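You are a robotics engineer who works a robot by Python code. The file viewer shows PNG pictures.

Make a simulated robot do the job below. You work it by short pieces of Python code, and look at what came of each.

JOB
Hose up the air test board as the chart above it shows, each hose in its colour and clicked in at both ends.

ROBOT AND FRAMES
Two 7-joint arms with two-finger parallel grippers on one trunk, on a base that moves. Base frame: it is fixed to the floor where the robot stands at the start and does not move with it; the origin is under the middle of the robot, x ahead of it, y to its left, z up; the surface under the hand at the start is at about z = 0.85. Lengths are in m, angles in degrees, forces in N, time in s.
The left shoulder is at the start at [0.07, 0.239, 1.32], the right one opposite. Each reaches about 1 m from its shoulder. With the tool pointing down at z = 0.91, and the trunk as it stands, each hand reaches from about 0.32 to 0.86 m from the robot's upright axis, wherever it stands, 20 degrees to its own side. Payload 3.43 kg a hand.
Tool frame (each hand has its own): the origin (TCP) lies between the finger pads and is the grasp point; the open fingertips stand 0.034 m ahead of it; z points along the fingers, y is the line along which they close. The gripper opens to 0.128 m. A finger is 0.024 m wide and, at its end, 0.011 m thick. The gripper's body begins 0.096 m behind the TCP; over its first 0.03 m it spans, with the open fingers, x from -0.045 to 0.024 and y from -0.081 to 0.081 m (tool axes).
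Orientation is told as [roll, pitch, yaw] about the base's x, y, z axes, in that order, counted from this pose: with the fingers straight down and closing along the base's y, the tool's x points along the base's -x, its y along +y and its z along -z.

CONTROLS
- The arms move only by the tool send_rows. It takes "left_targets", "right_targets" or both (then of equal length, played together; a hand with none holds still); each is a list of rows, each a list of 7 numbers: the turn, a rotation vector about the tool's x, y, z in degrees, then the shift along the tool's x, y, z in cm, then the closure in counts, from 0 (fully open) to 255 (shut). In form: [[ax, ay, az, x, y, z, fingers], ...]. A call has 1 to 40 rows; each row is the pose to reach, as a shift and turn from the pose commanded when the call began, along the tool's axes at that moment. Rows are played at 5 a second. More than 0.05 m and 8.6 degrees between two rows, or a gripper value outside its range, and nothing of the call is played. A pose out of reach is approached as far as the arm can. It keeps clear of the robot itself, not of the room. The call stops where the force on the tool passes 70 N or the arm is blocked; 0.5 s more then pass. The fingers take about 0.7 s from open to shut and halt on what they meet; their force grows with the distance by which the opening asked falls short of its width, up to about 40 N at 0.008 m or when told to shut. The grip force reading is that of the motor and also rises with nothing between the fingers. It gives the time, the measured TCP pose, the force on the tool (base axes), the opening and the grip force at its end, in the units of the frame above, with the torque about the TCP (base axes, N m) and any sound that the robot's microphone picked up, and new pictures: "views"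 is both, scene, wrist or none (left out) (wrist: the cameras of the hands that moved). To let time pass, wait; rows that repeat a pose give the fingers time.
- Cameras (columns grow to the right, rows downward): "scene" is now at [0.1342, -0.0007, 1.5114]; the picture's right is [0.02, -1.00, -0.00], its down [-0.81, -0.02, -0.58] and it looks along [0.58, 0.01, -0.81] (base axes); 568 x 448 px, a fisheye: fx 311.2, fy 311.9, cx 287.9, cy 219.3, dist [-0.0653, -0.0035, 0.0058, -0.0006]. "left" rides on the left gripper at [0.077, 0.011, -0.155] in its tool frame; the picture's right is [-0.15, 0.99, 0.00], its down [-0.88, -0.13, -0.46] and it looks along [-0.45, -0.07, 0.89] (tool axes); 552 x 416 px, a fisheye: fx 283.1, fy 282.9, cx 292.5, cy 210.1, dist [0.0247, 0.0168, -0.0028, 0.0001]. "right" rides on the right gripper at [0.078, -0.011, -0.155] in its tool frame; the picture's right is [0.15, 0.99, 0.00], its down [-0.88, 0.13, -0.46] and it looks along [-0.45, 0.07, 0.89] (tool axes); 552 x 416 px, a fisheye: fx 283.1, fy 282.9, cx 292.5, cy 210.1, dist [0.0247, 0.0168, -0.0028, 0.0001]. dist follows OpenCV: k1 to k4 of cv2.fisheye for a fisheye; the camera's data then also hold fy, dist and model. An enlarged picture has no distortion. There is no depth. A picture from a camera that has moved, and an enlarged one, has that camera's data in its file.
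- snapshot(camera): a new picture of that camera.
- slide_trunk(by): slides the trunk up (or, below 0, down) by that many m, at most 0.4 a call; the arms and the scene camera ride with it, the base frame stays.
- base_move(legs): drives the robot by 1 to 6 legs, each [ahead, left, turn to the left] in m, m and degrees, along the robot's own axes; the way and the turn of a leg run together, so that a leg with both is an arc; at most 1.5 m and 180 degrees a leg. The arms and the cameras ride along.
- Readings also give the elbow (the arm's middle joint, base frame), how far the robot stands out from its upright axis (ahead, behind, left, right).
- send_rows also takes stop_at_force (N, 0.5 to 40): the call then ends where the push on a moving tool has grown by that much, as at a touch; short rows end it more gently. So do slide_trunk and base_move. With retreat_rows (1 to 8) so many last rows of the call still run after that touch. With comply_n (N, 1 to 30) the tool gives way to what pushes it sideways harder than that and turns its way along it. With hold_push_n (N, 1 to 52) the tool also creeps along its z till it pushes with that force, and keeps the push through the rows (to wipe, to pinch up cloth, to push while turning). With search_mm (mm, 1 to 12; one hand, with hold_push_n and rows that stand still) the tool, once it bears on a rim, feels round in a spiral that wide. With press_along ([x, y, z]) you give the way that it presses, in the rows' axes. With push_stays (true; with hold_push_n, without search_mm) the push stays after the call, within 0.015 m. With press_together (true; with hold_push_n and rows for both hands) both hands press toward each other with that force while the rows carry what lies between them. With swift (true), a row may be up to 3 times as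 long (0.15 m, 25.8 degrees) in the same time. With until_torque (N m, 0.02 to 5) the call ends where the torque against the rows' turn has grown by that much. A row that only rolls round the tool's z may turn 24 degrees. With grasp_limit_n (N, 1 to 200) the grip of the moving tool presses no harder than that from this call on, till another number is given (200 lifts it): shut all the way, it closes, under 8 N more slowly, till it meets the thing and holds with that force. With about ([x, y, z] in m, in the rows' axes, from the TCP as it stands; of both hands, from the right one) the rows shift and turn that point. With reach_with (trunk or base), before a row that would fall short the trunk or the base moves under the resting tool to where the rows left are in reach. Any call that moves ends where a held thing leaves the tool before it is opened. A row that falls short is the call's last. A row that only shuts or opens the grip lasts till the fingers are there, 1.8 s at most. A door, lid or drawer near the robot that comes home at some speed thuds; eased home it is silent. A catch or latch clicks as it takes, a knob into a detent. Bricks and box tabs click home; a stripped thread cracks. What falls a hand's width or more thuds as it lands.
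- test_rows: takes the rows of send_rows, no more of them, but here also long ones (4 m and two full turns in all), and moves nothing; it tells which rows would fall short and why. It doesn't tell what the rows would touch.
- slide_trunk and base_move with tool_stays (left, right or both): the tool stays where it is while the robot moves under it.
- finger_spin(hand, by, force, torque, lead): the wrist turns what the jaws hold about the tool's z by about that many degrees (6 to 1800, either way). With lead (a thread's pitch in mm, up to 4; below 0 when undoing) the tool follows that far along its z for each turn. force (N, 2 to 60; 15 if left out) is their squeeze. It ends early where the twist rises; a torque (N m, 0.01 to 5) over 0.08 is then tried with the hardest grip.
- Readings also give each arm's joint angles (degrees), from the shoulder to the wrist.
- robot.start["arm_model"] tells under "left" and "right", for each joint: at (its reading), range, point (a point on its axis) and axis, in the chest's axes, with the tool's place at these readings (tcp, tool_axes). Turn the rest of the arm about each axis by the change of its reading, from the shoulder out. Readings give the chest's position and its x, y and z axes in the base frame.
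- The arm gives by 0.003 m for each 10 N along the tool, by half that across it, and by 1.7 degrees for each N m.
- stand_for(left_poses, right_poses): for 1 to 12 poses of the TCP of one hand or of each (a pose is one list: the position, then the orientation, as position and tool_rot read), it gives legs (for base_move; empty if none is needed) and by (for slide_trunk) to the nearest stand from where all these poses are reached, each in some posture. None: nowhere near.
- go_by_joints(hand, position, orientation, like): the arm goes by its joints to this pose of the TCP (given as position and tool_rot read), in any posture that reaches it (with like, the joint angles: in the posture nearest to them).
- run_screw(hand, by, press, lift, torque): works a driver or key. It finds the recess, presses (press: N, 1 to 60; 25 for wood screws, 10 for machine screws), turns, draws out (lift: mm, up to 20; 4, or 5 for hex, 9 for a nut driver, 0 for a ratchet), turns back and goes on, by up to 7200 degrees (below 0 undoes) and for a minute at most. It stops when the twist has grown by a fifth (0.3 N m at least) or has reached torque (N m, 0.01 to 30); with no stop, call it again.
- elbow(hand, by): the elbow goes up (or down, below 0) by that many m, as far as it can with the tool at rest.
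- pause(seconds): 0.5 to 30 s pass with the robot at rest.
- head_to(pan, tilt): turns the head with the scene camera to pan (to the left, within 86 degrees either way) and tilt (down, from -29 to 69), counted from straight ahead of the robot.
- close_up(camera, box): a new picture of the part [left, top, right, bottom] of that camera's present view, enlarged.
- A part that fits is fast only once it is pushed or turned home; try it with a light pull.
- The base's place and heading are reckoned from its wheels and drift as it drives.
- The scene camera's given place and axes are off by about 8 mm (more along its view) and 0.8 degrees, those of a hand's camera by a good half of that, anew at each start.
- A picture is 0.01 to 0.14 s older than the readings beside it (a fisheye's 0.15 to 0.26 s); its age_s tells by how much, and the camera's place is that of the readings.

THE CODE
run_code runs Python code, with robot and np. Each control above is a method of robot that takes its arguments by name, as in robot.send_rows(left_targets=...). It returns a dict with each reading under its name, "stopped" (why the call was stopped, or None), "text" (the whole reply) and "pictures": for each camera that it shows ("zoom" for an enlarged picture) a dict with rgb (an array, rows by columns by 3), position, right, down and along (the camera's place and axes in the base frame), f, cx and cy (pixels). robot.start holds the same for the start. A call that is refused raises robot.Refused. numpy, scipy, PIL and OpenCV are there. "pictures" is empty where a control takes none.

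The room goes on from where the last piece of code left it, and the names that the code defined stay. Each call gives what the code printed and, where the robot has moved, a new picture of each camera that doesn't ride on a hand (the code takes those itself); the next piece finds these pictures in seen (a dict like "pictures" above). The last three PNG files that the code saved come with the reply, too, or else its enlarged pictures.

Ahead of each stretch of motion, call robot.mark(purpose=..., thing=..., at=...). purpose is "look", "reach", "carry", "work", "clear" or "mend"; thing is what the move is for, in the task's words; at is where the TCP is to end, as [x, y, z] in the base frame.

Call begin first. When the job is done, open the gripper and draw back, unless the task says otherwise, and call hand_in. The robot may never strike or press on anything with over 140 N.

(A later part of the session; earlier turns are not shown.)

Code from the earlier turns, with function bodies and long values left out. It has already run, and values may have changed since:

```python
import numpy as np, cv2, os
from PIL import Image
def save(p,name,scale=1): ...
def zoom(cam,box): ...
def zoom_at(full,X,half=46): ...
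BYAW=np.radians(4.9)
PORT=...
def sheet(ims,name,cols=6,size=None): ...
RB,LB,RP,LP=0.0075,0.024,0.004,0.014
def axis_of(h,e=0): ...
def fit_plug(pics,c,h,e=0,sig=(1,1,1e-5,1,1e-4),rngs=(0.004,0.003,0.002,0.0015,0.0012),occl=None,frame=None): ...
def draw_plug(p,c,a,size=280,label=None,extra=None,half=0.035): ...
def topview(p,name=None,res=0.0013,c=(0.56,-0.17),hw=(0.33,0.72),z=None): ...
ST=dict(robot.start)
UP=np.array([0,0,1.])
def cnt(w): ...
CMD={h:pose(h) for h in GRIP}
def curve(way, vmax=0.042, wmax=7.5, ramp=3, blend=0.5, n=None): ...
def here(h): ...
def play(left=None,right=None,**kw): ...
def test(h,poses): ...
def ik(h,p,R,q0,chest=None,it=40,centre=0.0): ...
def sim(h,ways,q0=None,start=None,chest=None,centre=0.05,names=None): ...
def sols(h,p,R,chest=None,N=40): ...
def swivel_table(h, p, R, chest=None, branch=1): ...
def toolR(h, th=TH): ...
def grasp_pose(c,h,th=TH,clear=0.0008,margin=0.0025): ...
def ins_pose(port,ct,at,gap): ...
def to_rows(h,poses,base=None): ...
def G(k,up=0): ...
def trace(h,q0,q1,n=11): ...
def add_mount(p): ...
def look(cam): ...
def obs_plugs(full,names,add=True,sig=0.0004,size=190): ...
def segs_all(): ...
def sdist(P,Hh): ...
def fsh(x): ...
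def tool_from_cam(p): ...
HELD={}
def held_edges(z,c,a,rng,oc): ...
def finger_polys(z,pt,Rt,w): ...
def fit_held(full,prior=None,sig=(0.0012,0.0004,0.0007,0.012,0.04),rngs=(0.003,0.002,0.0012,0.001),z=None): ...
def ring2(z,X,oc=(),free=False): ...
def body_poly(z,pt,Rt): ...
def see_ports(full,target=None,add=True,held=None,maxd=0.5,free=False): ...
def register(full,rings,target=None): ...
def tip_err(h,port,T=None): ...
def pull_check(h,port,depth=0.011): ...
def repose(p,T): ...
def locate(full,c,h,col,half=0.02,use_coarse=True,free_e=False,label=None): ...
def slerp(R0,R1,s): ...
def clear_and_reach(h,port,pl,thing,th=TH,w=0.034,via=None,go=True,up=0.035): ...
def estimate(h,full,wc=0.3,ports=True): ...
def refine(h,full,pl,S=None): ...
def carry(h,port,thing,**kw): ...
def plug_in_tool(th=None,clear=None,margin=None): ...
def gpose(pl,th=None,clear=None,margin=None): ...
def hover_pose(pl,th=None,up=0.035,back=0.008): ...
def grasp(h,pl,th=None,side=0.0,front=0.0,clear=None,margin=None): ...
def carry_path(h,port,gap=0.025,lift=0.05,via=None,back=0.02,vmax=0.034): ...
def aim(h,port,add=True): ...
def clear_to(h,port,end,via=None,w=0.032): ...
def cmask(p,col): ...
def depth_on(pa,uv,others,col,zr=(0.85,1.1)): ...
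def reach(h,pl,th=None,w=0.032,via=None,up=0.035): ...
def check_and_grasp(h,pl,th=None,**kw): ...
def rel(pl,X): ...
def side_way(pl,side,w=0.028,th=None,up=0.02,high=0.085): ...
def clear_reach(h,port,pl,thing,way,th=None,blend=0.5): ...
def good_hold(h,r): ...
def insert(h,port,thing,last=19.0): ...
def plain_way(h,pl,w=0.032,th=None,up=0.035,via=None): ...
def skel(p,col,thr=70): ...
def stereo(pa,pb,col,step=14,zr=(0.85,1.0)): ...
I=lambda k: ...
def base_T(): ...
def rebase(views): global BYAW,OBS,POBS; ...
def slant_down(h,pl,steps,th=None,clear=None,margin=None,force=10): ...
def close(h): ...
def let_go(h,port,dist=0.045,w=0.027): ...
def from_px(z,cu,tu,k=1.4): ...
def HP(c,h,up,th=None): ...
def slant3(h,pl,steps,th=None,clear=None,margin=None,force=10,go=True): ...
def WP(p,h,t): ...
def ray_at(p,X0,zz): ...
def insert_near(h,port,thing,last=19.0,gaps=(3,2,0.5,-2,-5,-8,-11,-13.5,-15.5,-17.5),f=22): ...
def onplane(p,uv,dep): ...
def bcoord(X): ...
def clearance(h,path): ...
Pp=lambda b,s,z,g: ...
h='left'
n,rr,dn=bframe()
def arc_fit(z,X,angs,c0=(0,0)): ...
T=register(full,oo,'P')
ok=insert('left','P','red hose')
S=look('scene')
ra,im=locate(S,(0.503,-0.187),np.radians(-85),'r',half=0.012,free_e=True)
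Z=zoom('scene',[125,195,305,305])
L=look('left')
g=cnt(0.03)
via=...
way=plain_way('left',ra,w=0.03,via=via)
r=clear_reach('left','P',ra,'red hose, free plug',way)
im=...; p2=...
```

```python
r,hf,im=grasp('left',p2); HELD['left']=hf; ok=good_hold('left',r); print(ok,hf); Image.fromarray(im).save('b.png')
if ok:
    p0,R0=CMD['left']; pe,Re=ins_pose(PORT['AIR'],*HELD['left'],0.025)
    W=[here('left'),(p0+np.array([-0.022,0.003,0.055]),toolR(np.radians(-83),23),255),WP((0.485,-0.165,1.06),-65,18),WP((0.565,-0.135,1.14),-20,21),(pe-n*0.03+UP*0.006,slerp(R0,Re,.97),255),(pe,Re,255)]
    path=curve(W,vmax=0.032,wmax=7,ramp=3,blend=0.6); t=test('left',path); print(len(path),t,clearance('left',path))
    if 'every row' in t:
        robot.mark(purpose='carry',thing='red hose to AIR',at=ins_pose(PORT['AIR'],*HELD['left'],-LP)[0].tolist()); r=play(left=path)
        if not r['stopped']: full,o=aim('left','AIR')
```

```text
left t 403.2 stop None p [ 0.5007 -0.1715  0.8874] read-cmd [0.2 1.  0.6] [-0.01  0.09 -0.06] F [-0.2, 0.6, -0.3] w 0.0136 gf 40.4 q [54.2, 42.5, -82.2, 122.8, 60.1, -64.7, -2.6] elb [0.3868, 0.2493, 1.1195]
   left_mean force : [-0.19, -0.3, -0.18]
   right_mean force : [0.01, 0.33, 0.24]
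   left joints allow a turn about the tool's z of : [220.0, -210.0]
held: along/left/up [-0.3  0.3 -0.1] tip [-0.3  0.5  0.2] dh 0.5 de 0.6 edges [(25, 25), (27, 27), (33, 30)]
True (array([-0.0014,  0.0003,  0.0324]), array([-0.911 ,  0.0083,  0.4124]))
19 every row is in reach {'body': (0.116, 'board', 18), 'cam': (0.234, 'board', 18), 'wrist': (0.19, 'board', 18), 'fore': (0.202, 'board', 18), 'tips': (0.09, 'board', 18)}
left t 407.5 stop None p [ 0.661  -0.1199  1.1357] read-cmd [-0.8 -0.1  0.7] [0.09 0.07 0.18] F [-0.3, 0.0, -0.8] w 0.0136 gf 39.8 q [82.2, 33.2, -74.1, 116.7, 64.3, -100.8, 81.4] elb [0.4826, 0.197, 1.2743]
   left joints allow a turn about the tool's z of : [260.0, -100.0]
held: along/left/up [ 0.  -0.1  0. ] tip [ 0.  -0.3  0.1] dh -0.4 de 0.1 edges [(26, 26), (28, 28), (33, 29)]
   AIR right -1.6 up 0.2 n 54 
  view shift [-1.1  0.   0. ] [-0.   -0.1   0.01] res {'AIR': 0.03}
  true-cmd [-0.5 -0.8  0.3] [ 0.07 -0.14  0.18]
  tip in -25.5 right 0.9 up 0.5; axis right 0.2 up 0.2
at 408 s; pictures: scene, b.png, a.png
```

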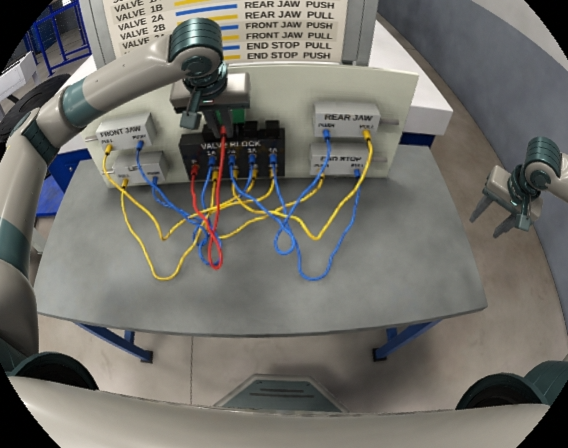

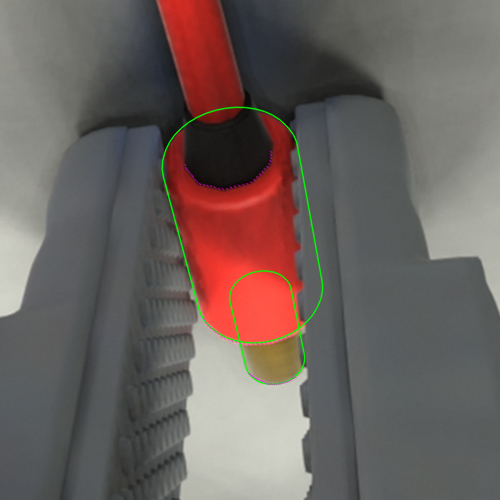

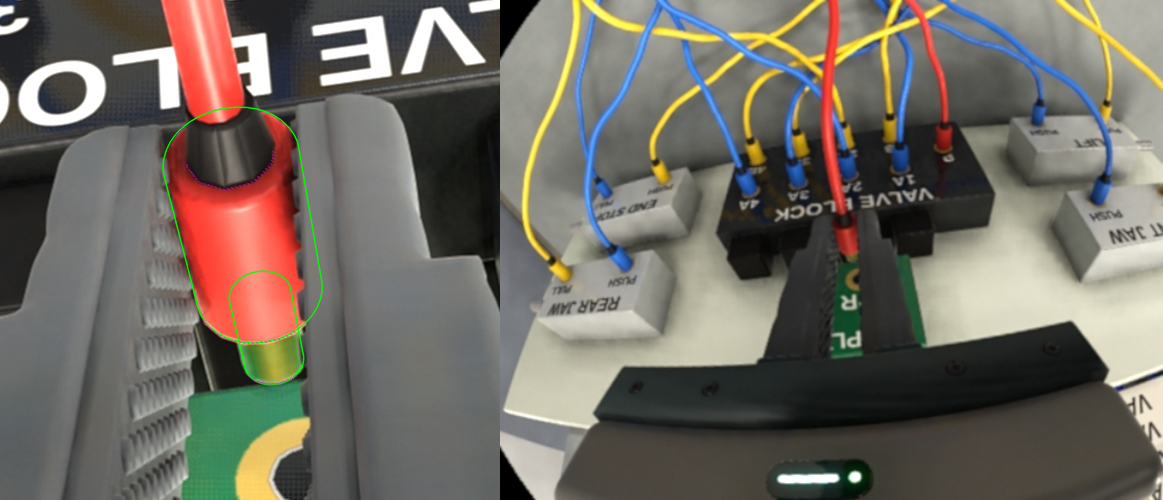

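```python
h='left'; port='AIR'; oo={'AIR':o['AIR']}
for k,angs in(('REAR JAW PUSH',np.arange(150,300,3)),('FRONT JAW PUSH',np.arange(230,380,3)),('1A',np.arange(200,350,3)),('4A',np.arange(180,330,3)),('P',np.arange(210,360,3))):
    z=zoom_at(full,PORT[k]); r_,im=arc_fit(z,PORT[k],angs)
    if r_: e=r_['X']-PORT[k]; print(k,'right %.1f up %.1f'%(e@rr*1e3,e[2]*1e3),r_['n'])
    if r_ and r_['n']>=35: oo[k]=dict(r_,n=60)
T=register(full,oo,port); print(tip_err(h,port,T))
if np.linalg.norm(T[0]-CMD[h][0])<0.0025:
    CMD[h]=T; ok=insert('left','AIR','red hose'); print(ok)
    full=look('left'); z=zoom_at(full,PORT[port],46); save(z,'a.png',1)
```

```text
REAR JAW PUSH right -2.5 up 0.4 50
FRONT JAW PUSH right -1.4 up 0.0 48
1A right -1.5 up 0.9 50
4A right -2.2 up 1.1 50
P right -1.4 up 0.9 50
  view shift [-1.1  0.3 -0.4] [ 0.06 -0.11  0.02] res {'AIR': 0.04, 'REAR JAW PUSH': 0.09, 'FRONT JAW PUSH': 0.17, '1A': 0.16, '4A': 0.14, 'P': 0.13}
tip in -25.8 right 0.9 up 0.7; axis right 0.2 up 0.2
left t 410.7 stop None p [ 0.7   -0.115  1.136] read-cmd [-5.7  1.3  1. ] [ 0.15  0.47 -0.37] F [-14.0, -0.4, 0.0] w 0.0136 gf 39.9 q [83.1, 32.2, -74.8, 108.4, 64.3, -97.4, 75.0] elb [0.4905, 0.1892, 1.2756]
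   left joints allow a turn about the tool's z of : [250.0, -110.0]
   heard : snap
  tip in 13.2 right -1.6 up 0.7; axis right 0.4 up -0.5
left t 411.6 stop None p [ 0.6997 -0.1142  1.1348] read-cmd [ 2.8  2.8 -0.2] [-0.14 -0.55 -0.03] F [5.0, -0.5, 1.4] w 0.0136 gf 40.1 q [82.8, 32.7, -74.6, 110.1, 63.3, -97.5, 76.3] elb [0.4869, 0.1901, 1.2779]
   left_mean force : [1.75, -0.08, 1.74]
   right_mean force : [0.2, -0.09, 0.32]
   left joints allow a turn about the tool's z of : [250.0, -100.0]
pull 1.7 N, now 4.9; tip in 13.4 right -2.4 up 0.2; axis right 0.0 up 0.5
True
at 412 s; pictures: scene, a.png
```

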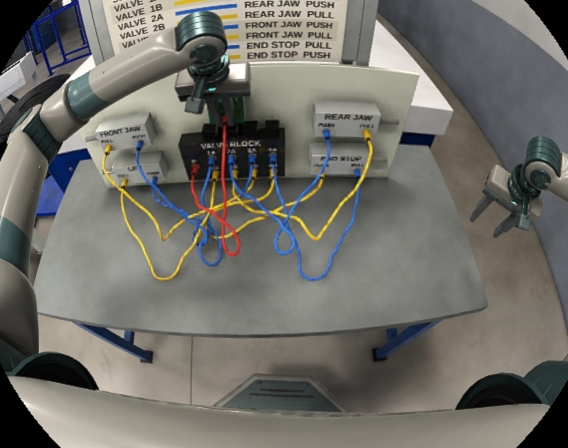

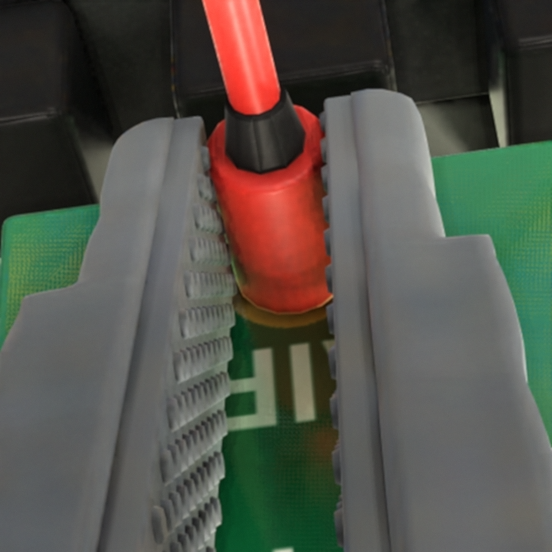

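```python
r=clear_to('left','AIR',(np.array([0.49,0.30,1.17]),toolR(np.radians(12),15),cnt(0.06)),via=[(np.array([0.625,-0.07,1.215]),toolR(np.radians(5),21),cnt(0.032))],w=0.027)
S=look('scene')
for nm,box in(('a.png',[85,100,235,290]),('b.png',[170,80,320,290]),('c.png',[255,95,405,290])):
    Z=zoom('scene',box); im=Image.fromarray(Z['rgb']); im.resize((im.width*2,im.height*2),Image.LANCZOS).save(nm)
```

```text
15 every row is in reach
left t 417.4 stop None p [0.4903 0.3034 1.1685] read-cmd [ 0.3  3.4 -1.5] [-0.07 -0.12 -0.03] F [-0.5, -0.4, 0.7] w 0.0592 gf 0.0 q [83.0, 92.5, -69.2, 119.8, 87.5, -90.0, 38.9] elb [0.1223, 0.4137, 1.3255]
   left joints allow a turn about the tool's z of : [210.0, -130.0]
at 417 s; pictures: scene, a.png, b.png, c.png
```

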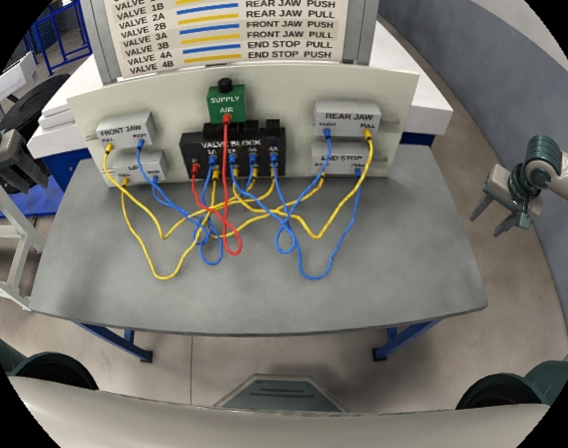

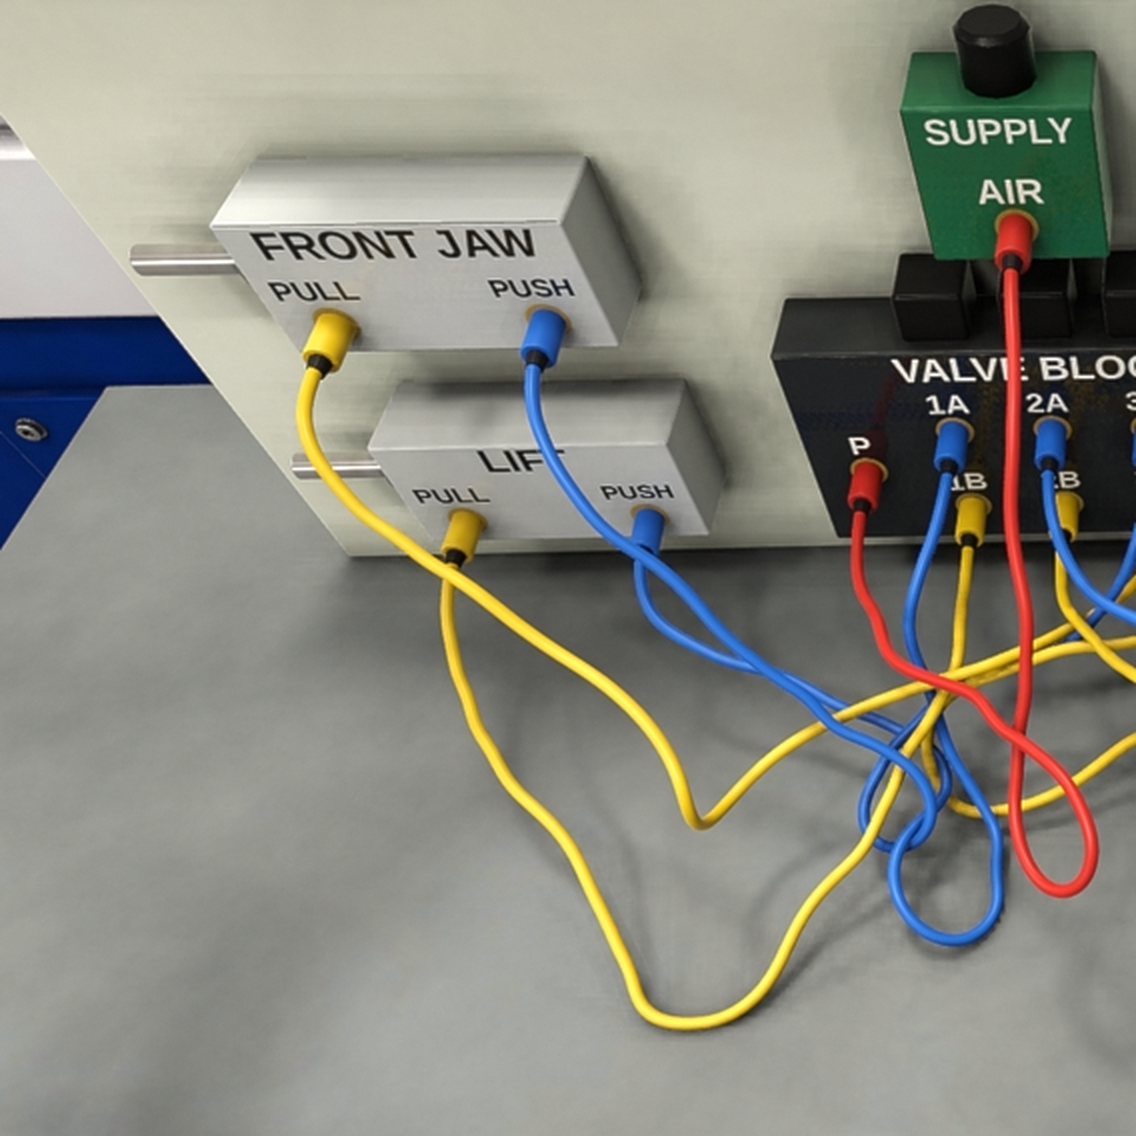

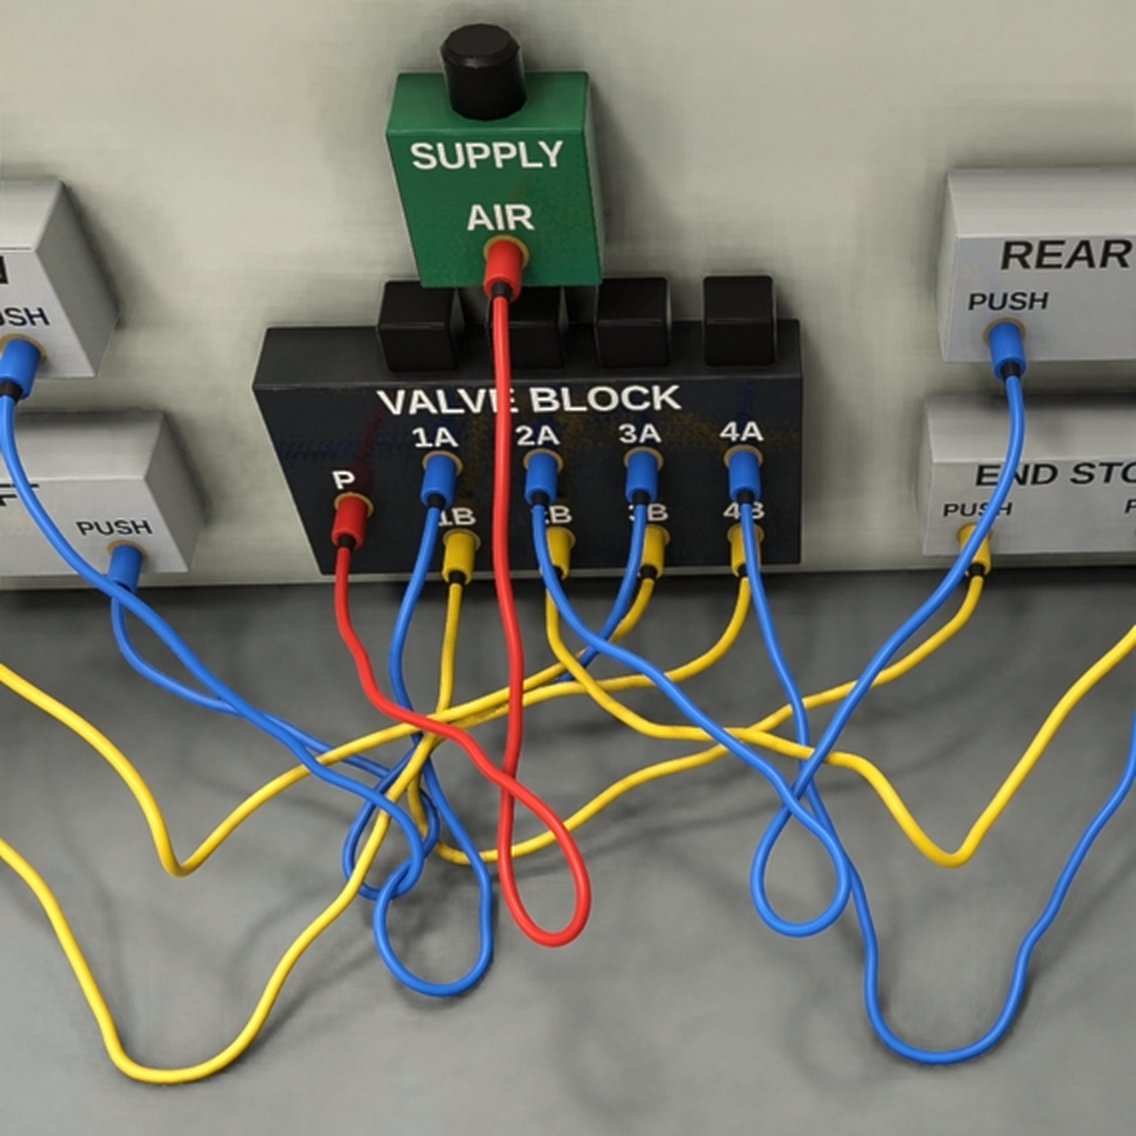

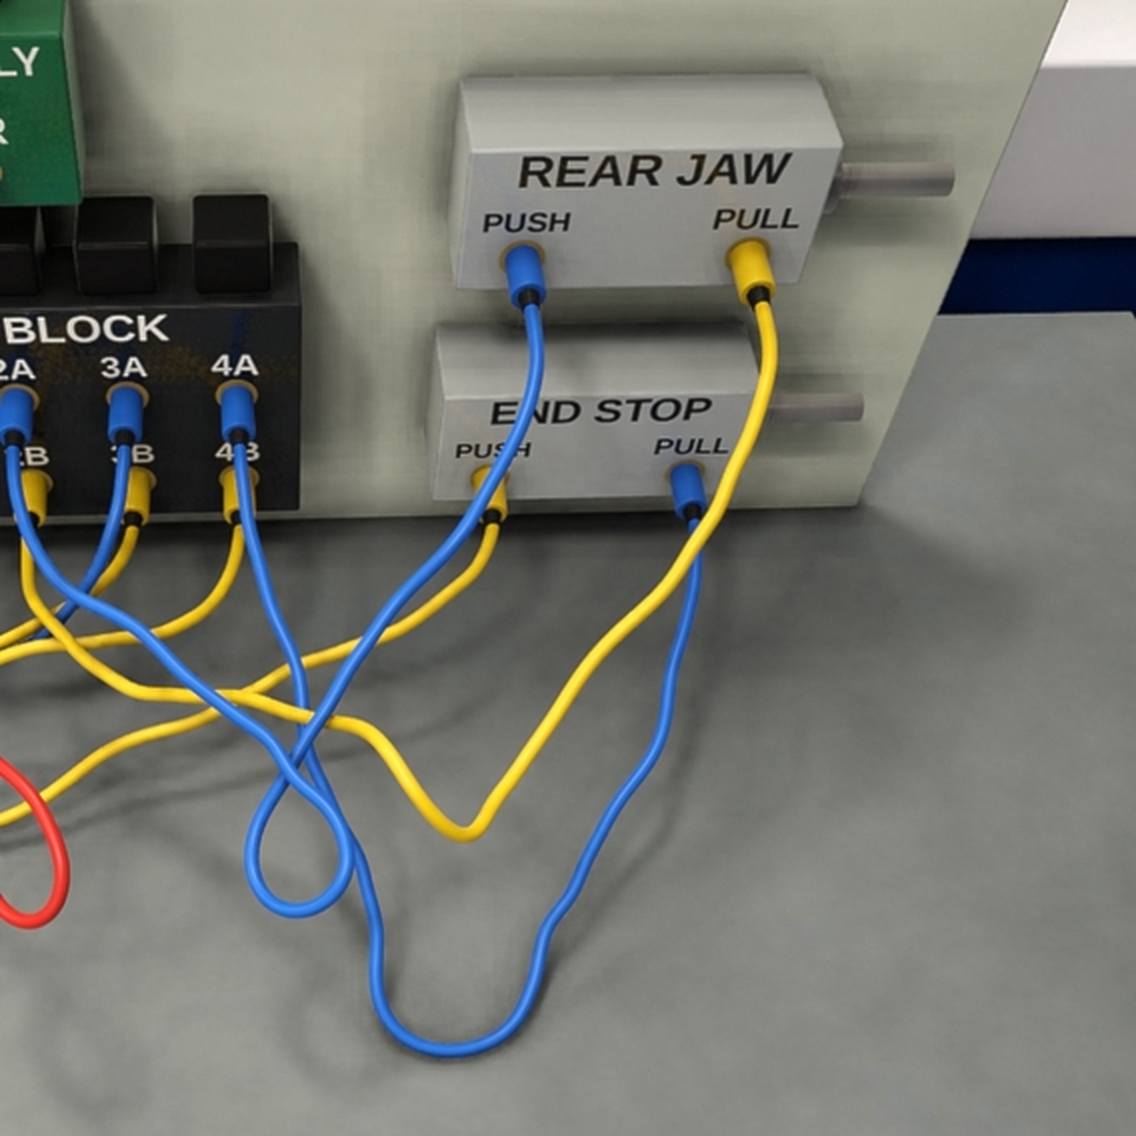

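```python
ims=[]
for k in PORT:
    z=zoom_at(S,PORT[k]-n*0.01); r_,_=arc_fit(z,PORT[k],np.arange(215,326,3)); X=r_['X'] if r_ else PORT[k]; c=X-n*LB/2
    f_=fit_plug([z],c,BYAW,0,sig=(1,1,1e-5,1e-4,1e-4),frame=np.array([n,rr,UP]).T,rngs=(0.003,0.002,0.0015,0.0012))
    print('%-15s ring %s  stands out %.1f mm (n %d good %d)'%(k,r_['n'] if r_ else None,-(f_['c']-c)@n*1e3,f_['n'],f_['good']))
    ims.append(draw_plug(z,c,n,220,k,half=0.028))
sheet(ims,'a.png',6,size=(220,220))
print(ST['left_width'],ST['right_width'],ST['left_position'],ST['right_position'])
```

```text
P               ring 37  stands out 0.2 mm (n 45 good 40)
AIR             ring 37  stands out 0.9 mm (n 47 good 40)
LIFT PUSH       ring 13  stands out 1.5 mm (n 53 good 24)
LIFT PULL       ring None  stands out 0.7 mm (n 49 good 25)
FRONT JAW PUSH  ring 23  stands out 0.8 mm (n 65 good 32)
FRONT JAW PULL  ring None  stands out 0.6 mm (n 47 good 25)
END STOP PUSH   ring 13  stands out 4.6 mm (n 40 good 22)
END STOP PULL   ring None  stands out 1.1 mm (n 60 good 45)
REAR JAW PUSH   ring 37  stands out 0.3 mm (n 58 good 53)
REAR JAW PULL   ring 18  stands out 2.6 mm (n 51 good 41)
1A              ring 37  stands out 0.6 mm (n 63 good 54)
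1B              ring 14  stands out -1.6 mm (n 55 good 52)
2A              ring 37  stands out 0.6 mm (n 63 good 54)
2B              ring 11  stands out -1.5 mm (n 38 good 22)
3A              ring 37  stands out 1.1 mm (n 60 good 54)
3B              ring 12  stands out -0.1 mm (n 29 good 25)
4A              ring 37  stands out 1.8 mm (n 61 good 55)
4B              ring 15  stands out 0.9 mm (n 67 good 41)
0.0592 0.06 [0.4903, 0.3034, 1.1685] [0.5186, -0.698, 1.0507]
at 417 s; pictures: a.png
```

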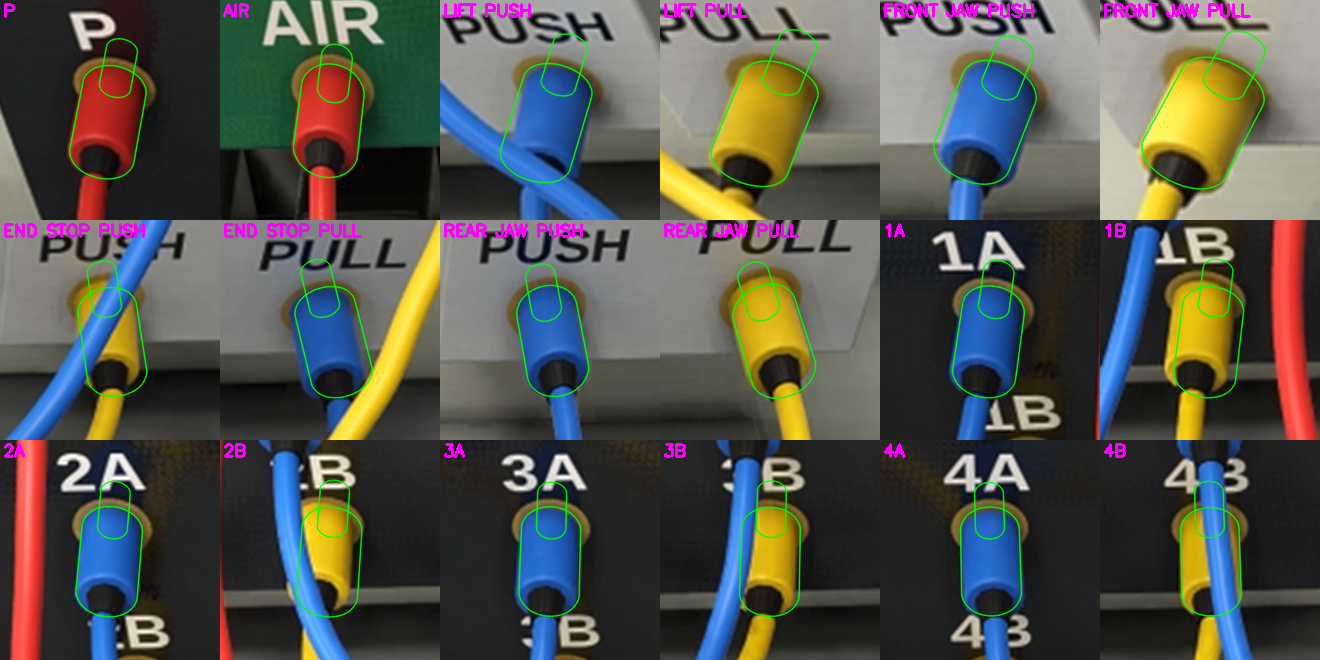

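Request:
hand_in()

```text
Handed in.
```

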